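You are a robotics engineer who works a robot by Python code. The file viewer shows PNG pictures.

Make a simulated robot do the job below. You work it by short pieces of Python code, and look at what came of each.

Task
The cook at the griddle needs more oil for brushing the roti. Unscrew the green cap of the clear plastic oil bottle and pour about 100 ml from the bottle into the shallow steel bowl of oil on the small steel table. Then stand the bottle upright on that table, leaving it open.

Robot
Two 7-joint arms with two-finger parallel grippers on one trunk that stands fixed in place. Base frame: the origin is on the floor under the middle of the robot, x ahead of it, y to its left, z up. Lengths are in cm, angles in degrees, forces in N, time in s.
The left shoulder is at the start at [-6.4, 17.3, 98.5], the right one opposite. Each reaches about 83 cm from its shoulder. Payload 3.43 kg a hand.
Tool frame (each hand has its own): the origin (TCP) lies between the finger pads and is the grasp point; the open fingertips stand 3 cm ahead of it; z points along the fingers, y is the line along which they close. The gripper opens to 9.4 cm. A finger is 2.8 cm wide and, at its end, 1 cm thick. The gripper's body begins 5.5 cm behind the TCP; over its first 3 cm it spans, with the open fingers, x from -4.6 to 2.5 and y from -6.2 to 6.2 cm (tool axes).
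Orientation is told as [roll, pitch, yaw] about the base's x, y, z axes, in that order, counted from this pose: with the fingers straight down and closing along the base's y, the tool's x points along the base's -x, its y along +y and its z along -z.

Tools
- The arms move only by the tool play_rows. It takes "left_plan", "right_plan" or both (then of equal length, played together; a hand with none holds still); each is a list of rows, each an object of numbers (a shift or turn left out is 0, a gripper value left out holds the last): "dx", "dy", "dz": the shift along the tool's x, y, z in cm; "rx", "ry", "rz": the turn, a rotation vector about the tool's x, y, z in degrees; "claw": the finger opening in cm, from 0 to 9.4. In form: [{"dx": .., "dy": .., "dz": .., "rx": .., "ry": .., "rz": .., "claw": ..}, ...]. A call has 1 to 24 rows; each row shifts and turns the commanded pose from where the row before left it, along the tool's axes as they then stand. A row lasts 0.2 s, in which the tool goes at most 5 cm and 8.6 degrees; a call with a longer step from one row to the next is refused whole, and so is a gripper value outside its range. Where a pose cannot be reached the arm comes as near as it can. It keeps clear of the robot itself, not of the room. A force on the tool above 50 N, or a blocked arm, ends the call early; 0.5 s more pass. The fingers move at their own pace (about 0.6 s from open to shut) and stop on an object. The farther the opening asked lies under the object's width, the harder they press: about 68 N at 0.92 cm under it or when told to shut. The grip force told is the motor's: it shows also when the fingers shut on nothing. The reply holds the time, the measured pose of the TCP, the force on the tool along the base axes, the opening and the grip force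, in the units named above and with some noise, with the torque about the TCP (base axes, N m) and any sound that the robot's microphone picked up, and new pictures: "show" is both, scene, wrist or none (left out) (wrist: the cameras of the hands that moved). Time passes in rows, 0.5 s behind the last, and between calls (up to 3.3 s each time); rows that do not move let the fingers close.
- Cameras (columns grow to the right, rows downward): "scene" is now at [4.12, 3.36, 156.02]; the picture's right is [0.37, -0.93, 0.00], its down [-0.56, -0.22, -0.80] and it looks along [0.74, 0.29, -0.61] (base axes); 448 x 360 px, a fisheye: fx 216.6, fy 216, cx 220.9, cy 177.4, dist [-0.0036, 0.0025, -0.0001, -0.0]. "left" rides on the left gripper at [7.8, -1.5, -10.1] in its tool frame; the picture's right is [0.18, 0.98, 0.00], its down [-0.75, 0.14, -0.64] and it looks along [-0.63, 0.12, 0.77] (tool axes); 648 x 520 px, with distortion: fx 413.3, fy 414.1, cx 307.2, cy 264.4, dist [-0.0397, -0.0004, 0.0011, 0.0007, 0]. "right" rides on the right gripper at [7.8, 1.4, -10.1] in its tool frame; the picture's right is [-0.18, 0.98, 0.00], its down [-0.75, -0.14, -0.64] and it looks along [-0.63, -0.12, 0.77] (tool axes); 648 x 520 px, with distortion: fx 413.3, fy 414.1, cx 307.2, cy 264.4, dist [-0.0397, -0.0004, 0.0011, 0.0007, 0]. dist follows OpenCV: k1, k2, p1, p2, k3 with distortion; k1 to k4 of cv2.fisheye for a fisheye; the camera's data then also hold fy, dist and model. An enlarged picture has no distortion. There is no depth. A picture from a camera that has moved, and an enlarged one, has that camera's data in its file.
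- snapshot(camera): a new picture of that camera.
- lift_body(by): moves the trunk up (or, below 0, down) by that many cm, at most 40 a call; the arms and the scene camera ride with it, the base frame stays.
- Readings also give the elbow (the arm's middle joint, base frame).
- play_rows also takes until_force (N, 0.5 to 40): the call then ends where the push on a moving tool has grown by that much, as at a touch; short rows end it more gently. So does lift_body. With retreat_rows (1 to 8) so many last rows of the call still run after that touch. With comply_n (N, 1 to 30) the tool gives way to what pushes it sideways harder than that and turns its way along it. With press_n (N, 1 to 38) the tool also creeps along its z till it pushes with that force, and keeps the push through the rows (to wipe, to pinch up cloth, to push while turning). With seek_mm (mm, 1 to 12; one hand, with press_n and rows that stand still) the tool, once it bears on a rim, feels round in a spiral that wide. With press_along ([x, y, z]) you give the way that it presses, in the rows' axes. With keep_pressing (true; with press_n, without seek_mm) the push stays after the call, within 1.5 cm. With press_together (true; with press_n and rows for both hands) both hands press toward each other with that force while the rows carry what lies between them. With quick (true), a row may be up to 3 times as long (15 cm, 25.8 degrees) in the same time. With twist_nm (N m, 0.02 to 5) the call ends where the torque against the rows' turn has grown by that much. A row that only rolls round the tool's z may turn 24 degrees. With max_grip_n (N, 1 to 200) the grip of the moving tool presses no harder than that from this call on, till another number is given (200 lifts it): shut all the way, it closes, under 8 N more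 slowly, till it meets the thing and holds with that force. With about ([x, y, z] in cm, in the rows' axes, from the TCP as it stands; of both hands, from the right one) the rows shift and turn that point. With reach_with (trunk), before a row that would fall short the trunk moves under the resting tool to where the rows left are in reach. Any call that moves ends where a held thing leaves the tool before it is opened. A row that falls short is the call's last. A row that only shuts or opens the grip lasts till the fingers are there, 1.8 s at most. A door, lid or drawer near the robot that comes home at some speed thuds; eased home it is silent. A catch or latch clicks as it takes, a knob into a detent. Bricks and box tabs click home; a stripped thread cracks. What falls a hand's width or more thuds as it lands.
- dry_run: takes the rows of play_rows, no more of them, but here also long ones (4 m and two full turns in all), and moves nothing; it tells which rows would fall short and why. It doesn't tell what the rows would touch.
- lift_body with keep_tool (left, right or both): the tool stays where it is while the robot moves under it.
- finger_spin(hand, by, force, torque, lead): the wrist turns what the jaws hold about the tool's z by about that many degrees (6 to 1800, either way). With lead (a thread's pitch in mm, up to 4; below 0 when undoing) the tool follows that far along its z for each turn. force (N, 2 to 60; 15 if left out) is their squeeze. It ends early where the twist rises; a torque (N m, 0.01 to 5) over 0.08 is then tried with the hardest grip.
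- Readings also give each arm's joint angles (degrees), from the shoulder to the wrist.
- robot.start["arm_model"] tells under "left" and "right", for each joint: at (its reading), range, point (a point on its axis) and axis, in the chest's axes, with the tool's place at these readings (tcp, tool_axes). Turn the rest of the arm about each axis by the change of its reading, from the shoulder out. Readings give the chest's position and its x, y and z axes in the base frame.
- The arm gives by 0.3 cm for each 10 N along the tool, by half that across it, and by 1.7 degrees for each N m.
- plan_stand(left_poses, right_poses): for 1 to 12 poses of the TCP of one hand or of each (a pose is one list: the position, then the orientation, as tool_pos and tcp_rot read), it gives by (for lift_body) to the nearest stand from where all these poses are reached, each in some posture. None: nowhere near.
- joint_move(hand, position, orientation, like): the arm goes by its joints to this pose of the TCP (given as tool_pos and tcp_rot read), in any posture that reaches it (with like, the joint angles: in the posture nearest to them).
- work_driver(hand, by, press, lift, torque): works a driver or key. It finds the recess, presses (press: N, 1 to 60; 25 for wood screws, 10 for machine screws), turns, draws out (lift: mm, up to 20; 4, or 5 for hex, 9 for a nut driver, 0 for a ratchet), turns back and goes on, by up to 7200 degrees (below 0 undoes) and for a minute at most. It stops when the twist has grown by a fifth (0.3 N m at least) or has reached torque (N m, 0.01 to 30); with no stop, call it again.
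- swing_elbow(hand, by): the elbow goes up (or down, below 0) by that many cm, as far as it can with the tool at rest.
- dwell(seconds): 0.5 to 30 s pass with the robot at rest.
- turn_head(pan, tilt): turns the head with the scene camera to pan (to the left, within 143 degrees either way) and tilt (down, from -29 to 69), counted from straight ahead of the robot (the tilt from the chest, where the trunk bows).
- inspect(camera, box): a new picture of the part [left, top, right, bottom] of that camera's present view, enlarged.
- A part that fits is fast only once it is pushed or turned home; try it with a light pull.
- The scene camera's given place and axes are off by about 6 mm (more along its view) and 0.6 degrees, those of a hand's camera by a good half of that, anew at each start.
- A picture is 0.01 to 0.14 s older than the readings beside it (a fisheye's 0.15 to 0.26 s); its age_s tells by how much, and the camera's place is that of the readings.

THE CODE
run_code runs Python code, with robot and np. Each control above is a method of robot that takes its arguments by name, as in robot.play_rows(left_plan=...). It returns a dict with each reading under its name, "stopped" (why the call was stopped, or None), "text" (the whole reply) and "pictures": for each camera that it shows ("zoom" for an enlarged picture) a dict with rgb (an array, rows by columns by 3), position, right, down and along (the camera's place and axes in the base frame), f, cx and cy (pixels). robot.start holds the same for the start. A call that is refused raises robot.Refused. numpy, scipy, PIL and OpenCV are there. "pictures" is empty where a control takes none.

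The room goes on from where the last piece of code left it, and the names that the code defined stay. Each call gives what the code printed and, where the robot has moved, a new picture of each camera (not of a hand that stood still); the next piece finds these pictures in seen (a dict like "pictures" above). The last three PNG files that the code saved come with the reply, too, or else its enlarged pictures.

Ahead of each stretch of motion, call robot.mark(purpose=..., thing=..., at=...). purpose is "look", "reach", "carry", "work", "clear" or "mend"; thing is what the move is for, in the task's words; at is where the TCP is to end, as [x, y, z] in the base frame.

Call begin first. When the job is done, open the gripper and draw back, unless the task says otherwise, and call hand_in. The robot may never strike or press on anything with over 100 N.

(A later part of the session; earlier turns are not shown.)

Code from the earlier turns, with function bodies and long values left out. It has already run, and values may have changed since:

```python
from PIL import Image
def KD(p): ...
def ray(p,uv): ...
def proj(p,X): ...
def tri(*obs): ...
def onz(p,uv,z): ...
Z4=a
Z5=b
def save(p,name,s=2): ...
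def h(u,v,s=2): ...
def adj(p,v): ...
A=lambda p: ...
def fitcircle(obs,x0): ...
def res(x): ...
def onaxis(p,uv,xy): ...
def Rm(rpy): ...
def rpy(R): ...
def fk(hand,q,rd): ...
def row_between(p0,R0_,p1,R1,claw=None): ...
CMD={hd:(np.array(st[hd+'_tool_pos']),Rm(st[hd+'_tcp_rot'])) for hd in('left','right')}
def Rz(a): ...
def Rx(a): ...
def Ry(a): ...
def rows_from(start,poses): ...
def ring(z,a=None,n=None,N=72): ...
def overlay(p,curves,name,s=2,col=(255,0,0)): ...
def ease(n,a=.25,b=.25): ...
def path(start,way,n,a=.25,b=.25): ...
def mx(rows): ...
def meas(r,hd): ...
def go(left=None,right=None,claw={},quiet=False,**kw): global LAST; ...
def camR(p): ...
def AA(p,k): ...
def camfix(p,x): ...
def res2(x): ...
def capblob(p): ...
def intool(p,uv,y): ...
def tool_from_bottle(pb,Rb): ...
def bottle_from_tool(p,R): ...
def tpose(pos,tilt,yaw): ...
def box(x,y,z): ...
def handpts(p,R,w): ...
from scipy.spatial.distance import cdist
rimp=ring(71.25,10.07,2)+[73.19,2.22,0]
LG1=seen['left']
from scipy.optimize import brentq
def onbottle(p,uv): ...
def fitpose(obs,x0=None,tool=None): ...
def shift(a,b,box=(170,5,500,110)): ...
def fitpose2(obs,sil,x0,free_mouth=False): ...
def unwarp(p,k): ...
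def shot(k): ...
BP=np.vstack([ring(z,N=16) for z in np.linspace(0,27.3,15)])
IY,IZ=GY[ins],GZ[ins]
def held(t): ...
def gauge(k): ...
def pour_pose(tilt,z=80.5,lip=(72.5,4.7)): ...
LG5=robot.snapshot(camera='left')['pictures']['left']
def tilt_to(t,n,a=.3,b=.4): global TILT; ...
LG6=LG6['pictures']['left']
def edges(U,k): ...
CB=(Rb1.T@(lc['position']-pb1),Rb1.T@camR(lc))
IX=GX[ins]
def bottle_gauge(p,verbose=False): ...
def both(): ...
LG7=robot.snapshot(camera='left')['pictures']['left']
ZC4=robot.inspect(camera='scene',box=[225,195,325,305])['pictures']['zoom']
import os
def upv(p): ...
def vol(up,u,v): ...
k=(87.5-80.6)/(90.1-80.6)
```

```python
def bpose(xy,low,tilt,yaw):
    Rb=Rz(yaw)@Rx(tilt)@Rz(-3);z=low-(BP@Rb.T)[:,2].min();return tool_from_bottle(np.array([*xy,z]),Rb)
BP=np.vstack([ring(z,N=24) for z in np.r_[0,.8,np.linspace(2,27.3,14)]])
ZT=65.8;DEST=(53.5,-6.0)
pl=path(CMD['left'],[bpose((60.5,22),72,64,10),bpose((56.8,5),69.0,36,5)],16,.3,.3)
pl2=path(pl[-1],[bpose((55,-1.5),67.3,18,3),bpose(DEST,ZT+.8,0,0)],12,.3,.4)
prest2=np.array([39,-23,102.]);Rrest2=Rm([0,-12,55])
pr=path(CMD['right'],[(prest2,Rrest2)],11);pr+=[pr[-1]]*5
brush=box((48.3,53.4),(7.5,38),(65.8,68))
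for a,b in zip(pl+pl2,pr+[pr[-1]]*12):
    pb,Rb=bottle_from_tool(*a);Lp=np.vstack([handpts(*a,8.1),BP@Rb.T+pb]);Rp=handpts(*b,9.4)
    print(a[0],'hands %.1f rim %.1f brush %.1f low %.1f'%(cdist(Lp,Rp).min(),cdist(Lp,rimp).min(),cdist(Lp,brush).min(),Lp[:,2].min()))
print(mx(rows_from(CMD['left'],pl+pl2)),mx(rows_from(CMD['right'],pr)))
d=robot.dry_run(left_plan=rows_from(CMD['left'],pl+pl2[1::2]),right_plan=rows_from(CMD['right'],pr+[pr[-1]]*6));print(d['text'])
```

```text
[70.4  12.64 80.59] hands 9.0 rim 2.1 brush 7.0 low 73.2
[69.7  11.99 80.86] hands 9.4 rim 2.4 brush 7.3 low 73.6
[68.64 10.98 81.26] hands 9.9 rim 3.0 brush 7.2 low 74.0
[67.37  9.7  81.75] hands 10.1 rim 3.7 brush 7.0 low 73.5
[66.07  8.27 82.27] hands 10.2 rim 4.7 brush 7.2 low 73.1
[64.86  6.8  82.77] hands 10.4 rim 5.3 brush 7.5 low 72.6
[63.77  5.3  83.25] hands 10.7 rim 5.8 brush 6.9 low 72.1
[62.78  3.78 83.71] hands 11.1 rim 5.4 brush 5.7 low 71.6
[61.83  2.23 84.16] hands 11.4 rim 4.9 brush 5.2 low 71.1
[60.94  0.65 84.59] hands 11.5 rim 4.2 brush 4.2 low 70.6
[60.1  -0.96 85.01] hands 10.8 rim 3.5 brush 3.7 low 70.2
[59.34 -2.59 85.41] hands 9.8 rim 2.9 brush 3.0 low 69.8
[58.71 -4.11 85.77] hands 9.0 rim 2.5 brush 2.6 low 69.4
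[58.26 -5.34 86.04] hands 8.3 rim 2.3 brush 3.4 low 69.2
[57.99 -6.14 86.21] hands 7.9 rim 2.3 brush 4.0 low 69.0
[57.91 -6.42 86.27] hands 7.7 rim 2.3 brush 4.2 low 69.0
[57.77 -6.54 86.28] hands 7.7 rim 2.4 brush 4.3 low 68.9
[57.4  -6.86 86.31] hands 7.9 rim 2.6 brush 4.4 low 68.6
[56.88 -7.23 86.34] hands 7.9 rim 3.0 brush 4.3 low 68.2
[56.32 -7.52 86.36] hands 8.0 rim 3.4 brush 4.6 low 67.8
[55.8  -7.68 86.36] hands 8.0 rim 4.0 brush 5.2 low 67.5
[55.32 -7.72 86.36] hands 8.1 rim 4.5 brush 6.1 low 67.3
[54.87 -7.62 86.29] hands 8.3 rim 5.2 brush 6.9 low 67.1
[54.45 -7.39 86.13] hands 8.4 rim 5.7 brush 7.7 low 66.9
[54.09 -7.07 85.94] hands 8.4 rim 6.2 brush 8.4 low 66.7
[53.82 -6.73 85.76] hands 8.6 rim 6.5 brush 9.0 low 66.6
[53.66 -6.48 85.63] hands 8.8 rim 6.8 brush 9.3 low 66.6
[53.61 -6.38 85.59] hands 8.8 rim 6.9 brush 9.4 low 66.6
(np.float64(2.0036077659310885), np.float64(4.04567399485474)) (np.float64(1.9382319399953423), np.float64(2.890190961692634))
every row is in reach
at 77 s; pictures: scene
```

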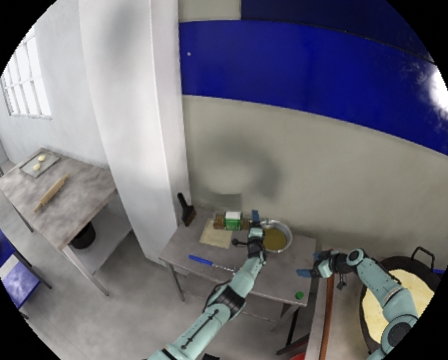

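```python
robot.mark(purpose='carry',thing='oil bottle',at=[float(v) for v in bpose(DEST,ZT,0,0)[0]])
r=go(left=pl,right=pr,claw={'left':7.5},quiet=True,show='wrist')
sh=shift(LG7,r['pictures']['left']);print(sh,r['left_grip_width'],r['left_grasp_force'],r['left_wrist_force'])
if not r['stopped'] and np.hypot(*sh[0])<6 and sh[1]>.7:
    r=go(left=pl2,claw={'left':7.5},show='wrist')
    LG8=r['pictures']['left'];print(shift(LG7,LG8))
ZC5=robot.inspect(camera='scene',box=[255,230,320,295])['pictures']['zoom']
RR9=robot.snapshot(camera='right')['pictures']['right']
pb,Rb=bottle_from_tool(*CMD['left'])
cur=[ring(z)@Rb.T+pb for z in(0.3,12.18,18.7,27.3)]
overlay(AA(ZC5,'s'),cur,'a.png');overlay(AA(RR9,'r'),cur,'b.png')
```

```text
((0.1209407543241241, -0.20861461364469847), 0.9389763934131512) 8.05 38.3 [0.3, 0.5, -4.0]
left err [-0.16 -0.24  0.03] [-0.13 -0.04 -0.1 ]
t: 83.1
left_tool_pos: [53.45, -6.62, 85.62]
left_tcp_rot: [65.8, -77.3, -65.5]
left_wrist_force: [-0.1, 0.0, -4.0]
left_wrist_torque: [0.01, -0.01, 0.0]
left_grip_width: 8.05
left_grasp_force: 38.2
left_joint angles: [-40.6, 62.8, -18.1, 93.7, -144.8, 64.6, 148.1]
left_elbow: [19.69, 3.91, 111.82]
right_tool_pos: [39.11, -22.78, 102.06]
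right_tcp_rot: [0.0, -12.1, 54.7]
right_wrist_force: [0.9, -0.4, 0.0]
right_wrist_torque: [0.04, 0.01, 0.03]
right_grip_width: 9.39
right_grasp_force: 0.1
right_joint angles: [11.1, 9.9, 16.4, 87.1, -14.4, 68.7, -50.1]
right_elbow: [6.78, -28.61, 125.84]
left joints allow a turn about the tool's z of: [240.0, -50.0]
trunk travel left (down, up): [-26.3, 7.2]
chest position: [-9.38, 0.05, 98.96]
chest axes: [[0.9877, 0.0, -0.156], [0.0, 1.0, 0.0], [0.156, 0.0, 0.9877]]
head pan, tilt: [21.5, 37.3]
((0.4501018701147359, 0.041075975226199546), 0.9595310273975012)
at 83 s; pictures: scene, right, left, a.png, b.png
```

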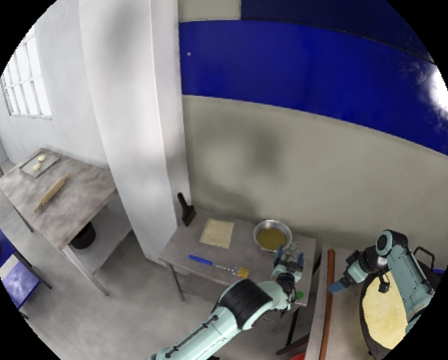

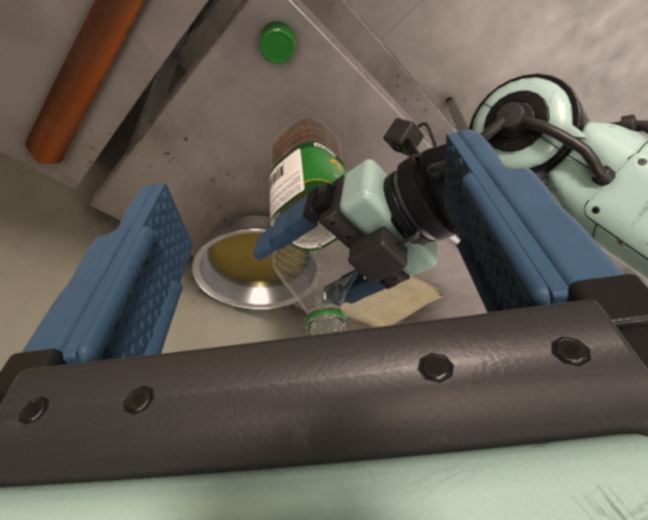

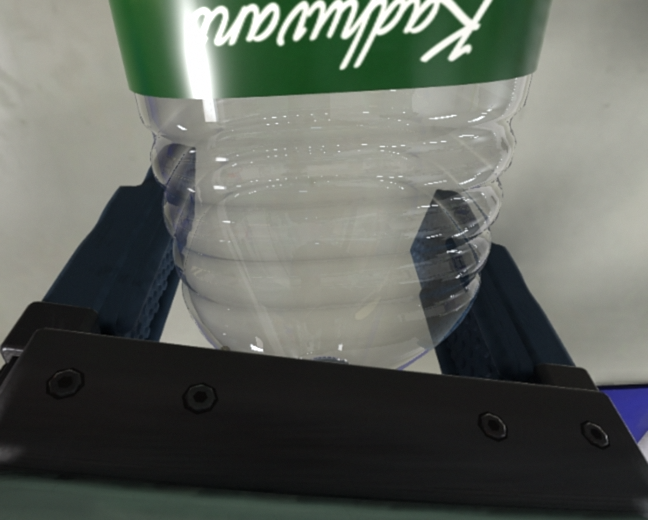

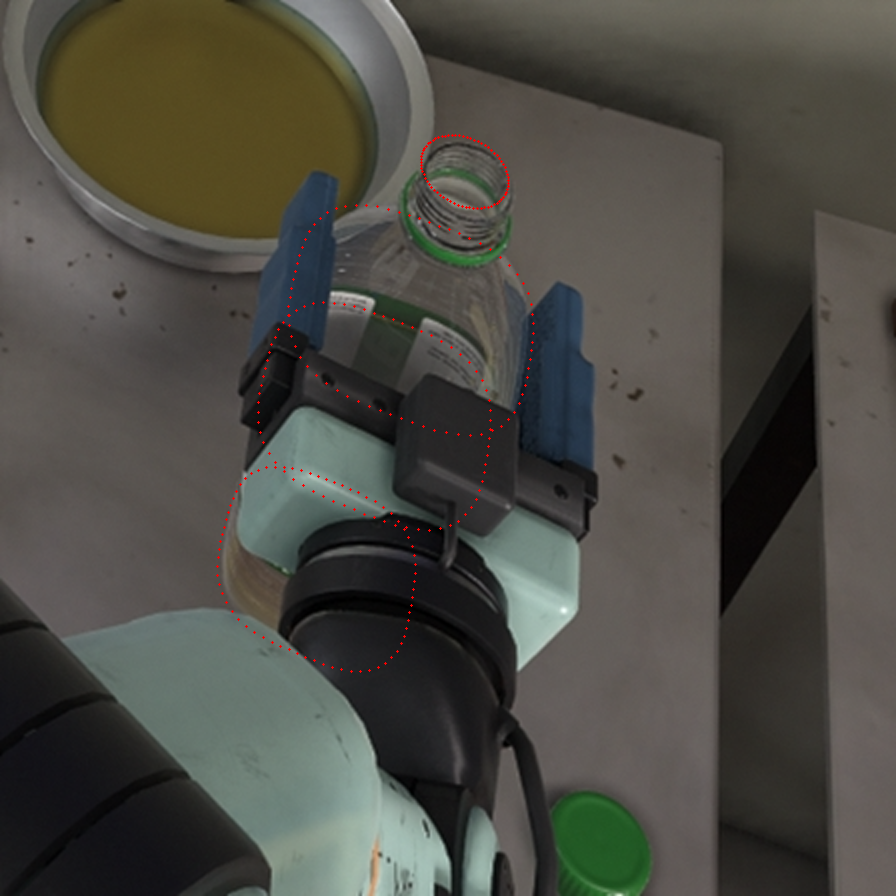

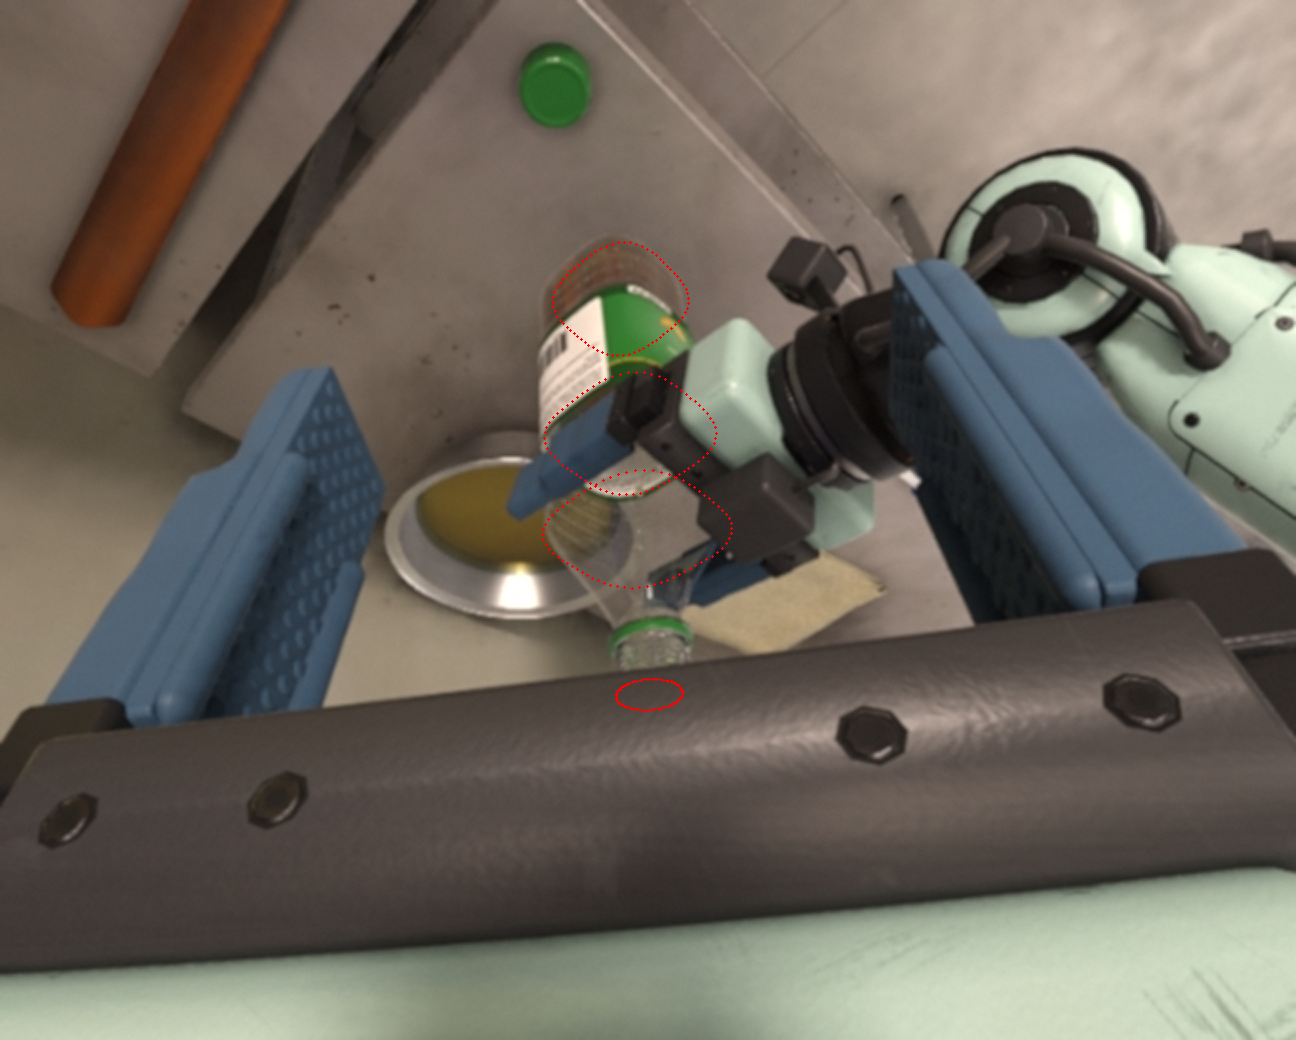

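```python
p0,R0l=CMD['left']
r=go(left=[(p0-[0,0,d],R0l) for d in(.3,.55,.72,.86,1.0,1.14,1.28,1.42,1.56)],claw={'left':7.5},until_force=4,show='wrist')
print(shift(LG7,r['pictures']['left']))
```

```text
left err [-0.17 -0.16  0.95] [-0.07 -0.18 -0.12]
t: 84.8
left_tool_pos: [53.44, -6.54, 84.98]
left_tcp_rot: [66.5, -77.3, -66.2]
left_wrist_force: [1.0, 0.2, -1.2]
left_wrist_torque: [-0.02, -0.06, 0.01]
left_grip_width: 8.04
left_grasp_force: 38.3
left_joint angles: [-40.1, 63.6, -18.0, 93.3, -145.2, 65.2, 148.5]
left_elbow: [19.96, 3.73, 111.47]
right_tool_pos: [39.08, -22.78, 102.06]
right_tcp_rot: [0.0, -12.1, 54.7]
right_wrist_force: [-0.2, -0.2, 0.7]
right_wrist_torque: [0.02, 0.0, 0.01]
right_grip_width: 9.39
right_grasp_force: 0.0
right_joint angles: [11.1, 9.9, 16.4, 87.2, -14.4, 68.6, -50.1]
right_elbow: [6.78, -28.61, 125.84]
left joints allow a turn about the tool's z of: [240.0, -50.0]
trunk travel left (down, up): [-26.3, 7.2]
chest position: [-9.4, 0.05, 98.96]
chest axes: [[0.9878, 0.0, -0.1558], [0.0, 1.0, 0.0], [0.1558, 0.0, 0.9878]]
head pan, tilt: [21.5, 37.3]
stopped in row 6 (left hand): the force on the tool changed by as much as was asked; the commanded pose now lies on the row's line, as far along as the tool got
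((0.42899942966633375, 0.6096863068460578), 0.9764257697902099)
at 85 s; pictures: scene, left
```

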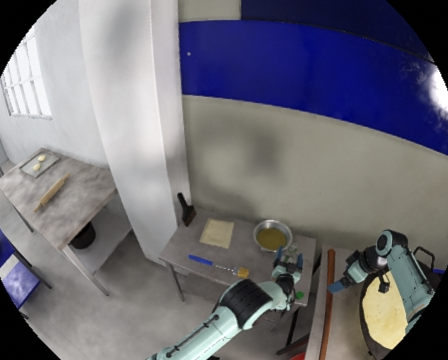

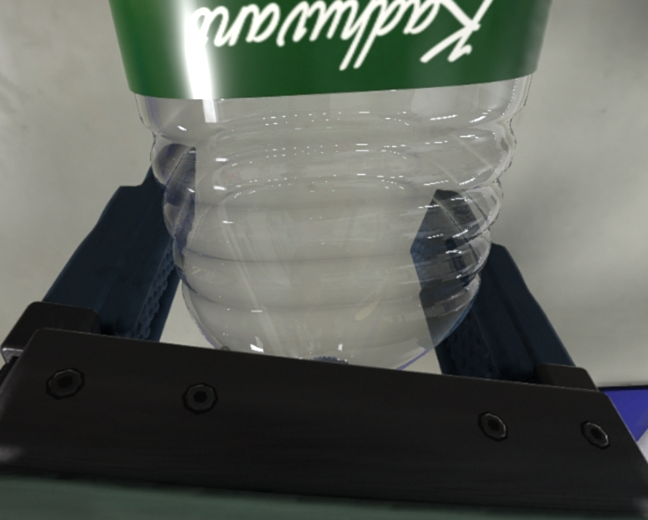

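```python
p0,R0l=CMD['left'];pend=np.array([39.5,2,92.])
pl=[(p0,R0l)]*3+path((p0,R0l),[(p0+[-3,0,2],R0l),(p0+[-8.5,.3,4],R0l),(pend,Rm([0,-72,0]))],12,.4,.3)
d=robot.dry_run(left_plan=rows_from(CMD['left'],pl));print(d['text'],mx(rows_from(CMD['left'],pl)))
if 'every row' in d['text']:
    robot.mark(purpose='clear',thing='oil bottle',at=[float(v) for v in pend])
    r=go(left=pl,claw={'left':9.4})
    ZF=robot.inspect(camera='scene',box=[160,150,340,330])['pictures']['zoom']
    Image.fromarray(np.hstack([Z4['rgb'],ZF['rgb']])).resize((1600,800)).save('a.png')
    ZF2=robot.inspect(camera='scene',box=[264,235,318,289])['pictures']['zoom'];save(ZF2,'b.png')
    print(gauge('s'))
```

```text
every row is in reach (np.float64(2.3709780584722506), np.float64(4.6154356068572975))
left err [0.15 0.07 0.19] [-0.25  0.2  -0.36]
t: 88.5
left_tool_pos: [39.65, 2.07, 92.19]
left_tcp_rot: [-0.8, -71.8, 0.4]
left_wrist_force: [-1.0, -0.5, 0.0]
left_wrist_torque: [0.0, -0.02, -0.03]
left_grip_width: 9.36
left_grasp_force: 0.0
left_joint angles: [-43.7, 30.1, -14.2, 134.6, -143.7, 64.1, 156.2]
left_elbow: [12.5, 14.66, 124.8]
right_tool_pos: [39.08, -22.78, 102.07]
right_tcp_rot: [0.0, -12.1, 54.7]
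right_wrist_force: [0.6, -0.1, -0.5]
right_wrist_torque: [0.01, 0.01, 0.02]
right_grip_width: 9.39
right_grasp_force: 0.0
right_joint angles: [11.1, 9.9, 16.4, 87.0, -14.4, 68.8, -50.1]
right_elbow: [7.05, -28.59, 125.63]
left joints allow a turn about the tool's z of: [360.0, -20.0]
trunk travel left (down, up): [-26.3, 7.2]
chest position: [-9.33, -0.02, 98.92]
chest axes: [[0.9877, 0.0, -0.1561], [0.0, 1.0, 0.0], [0.1561, 0.0, 0.9877]]
head pan, tilt: [21.5, 37.3]
[89.69 89.4  91.41 90.89]
at 88 s; pictures: scene, left, a.png, b.png
```

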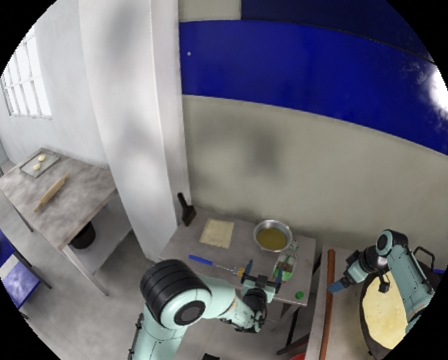

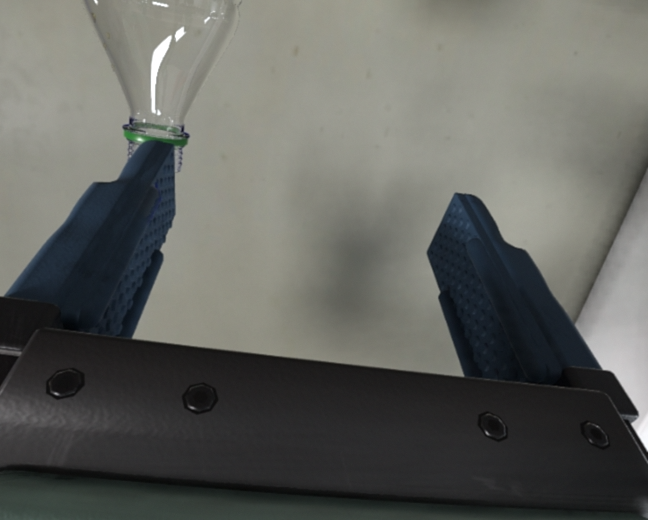

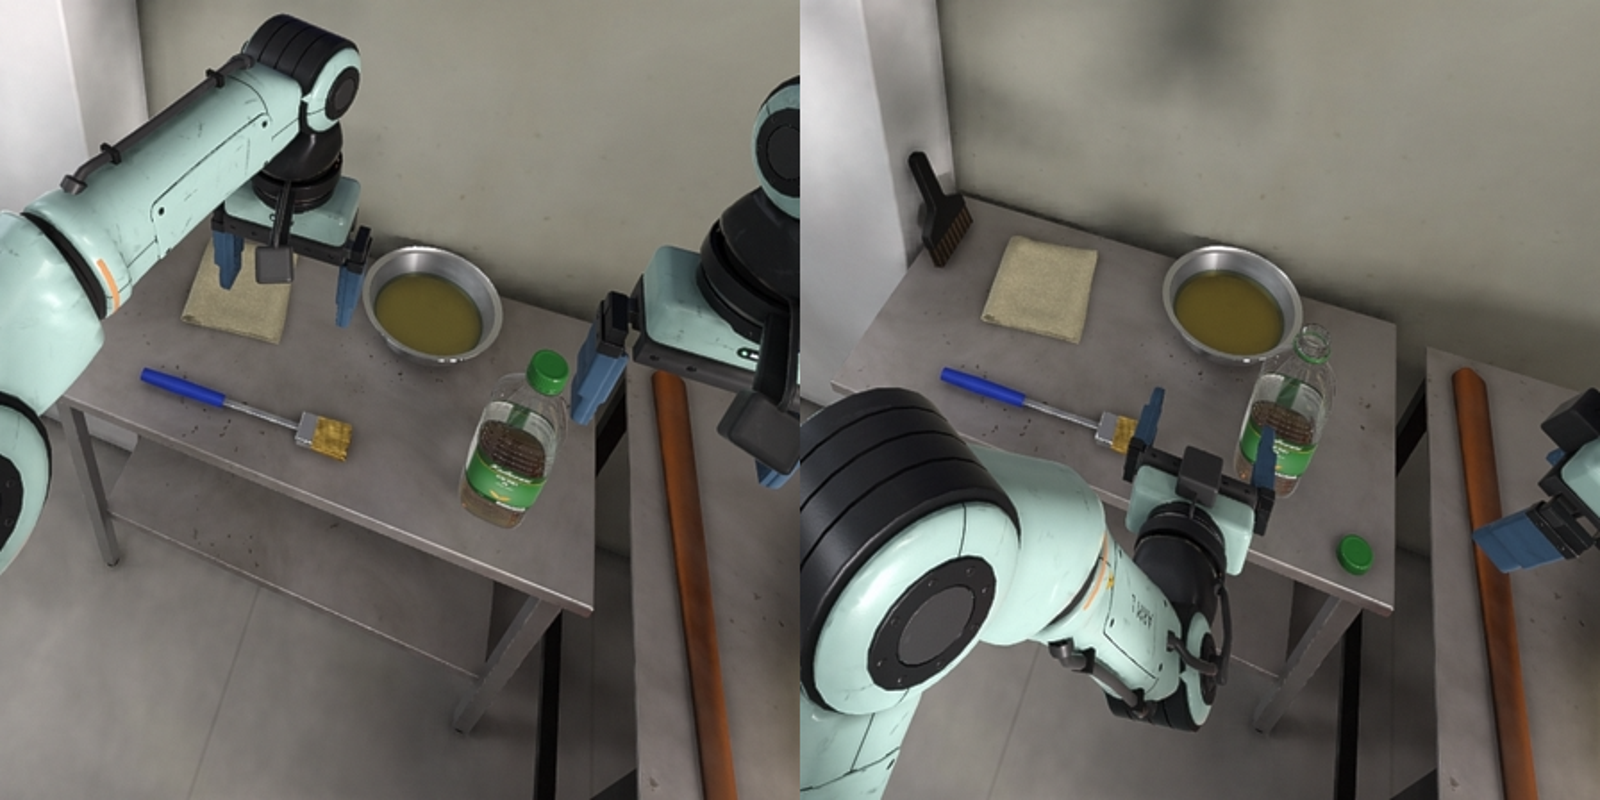

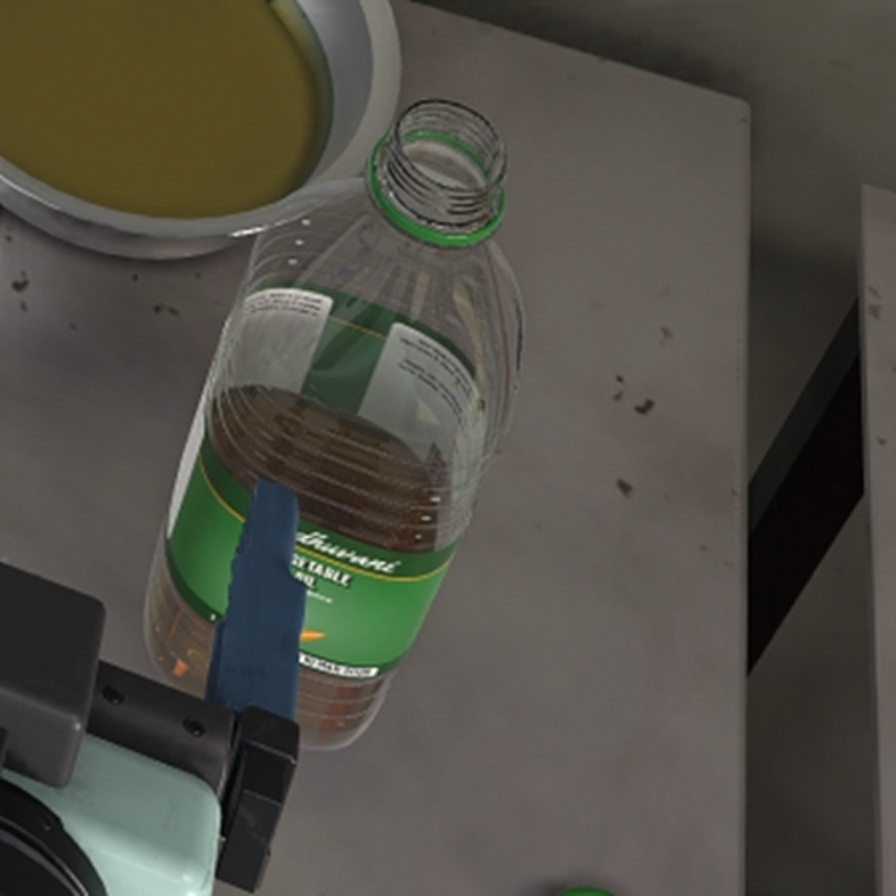

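```python
def level(p,top,oil):
    X=onz(p,h(*top),78.78);return onaxis(p,h(*oil),X[:2])[0][2]
a=[level(AA(Z5,'s'),(463,350),(436,412)),level(AA(Z5,'s'),(402,322),(379,386))]
b=[level(AA(ZF2,'s'),(396,323),(358,415)),level(AA(ZF2,'s'),(333,299),(299,393))]
dz=np.mean(a)-np.mean(b);print(a,b,dz,dz*4*4.03**2*.8833)
```

```text
[np.float64(74.94615695560564), np.float64(74.91337991860743)] [np.float64(73.1673159417969), np.float64(73.1098984486733)] 1.7911612418714355 102.78103749023956
at 88 s; pictures: none, as the robot has not moved
```

Request:
hand_in()

```text
Handed in.
```

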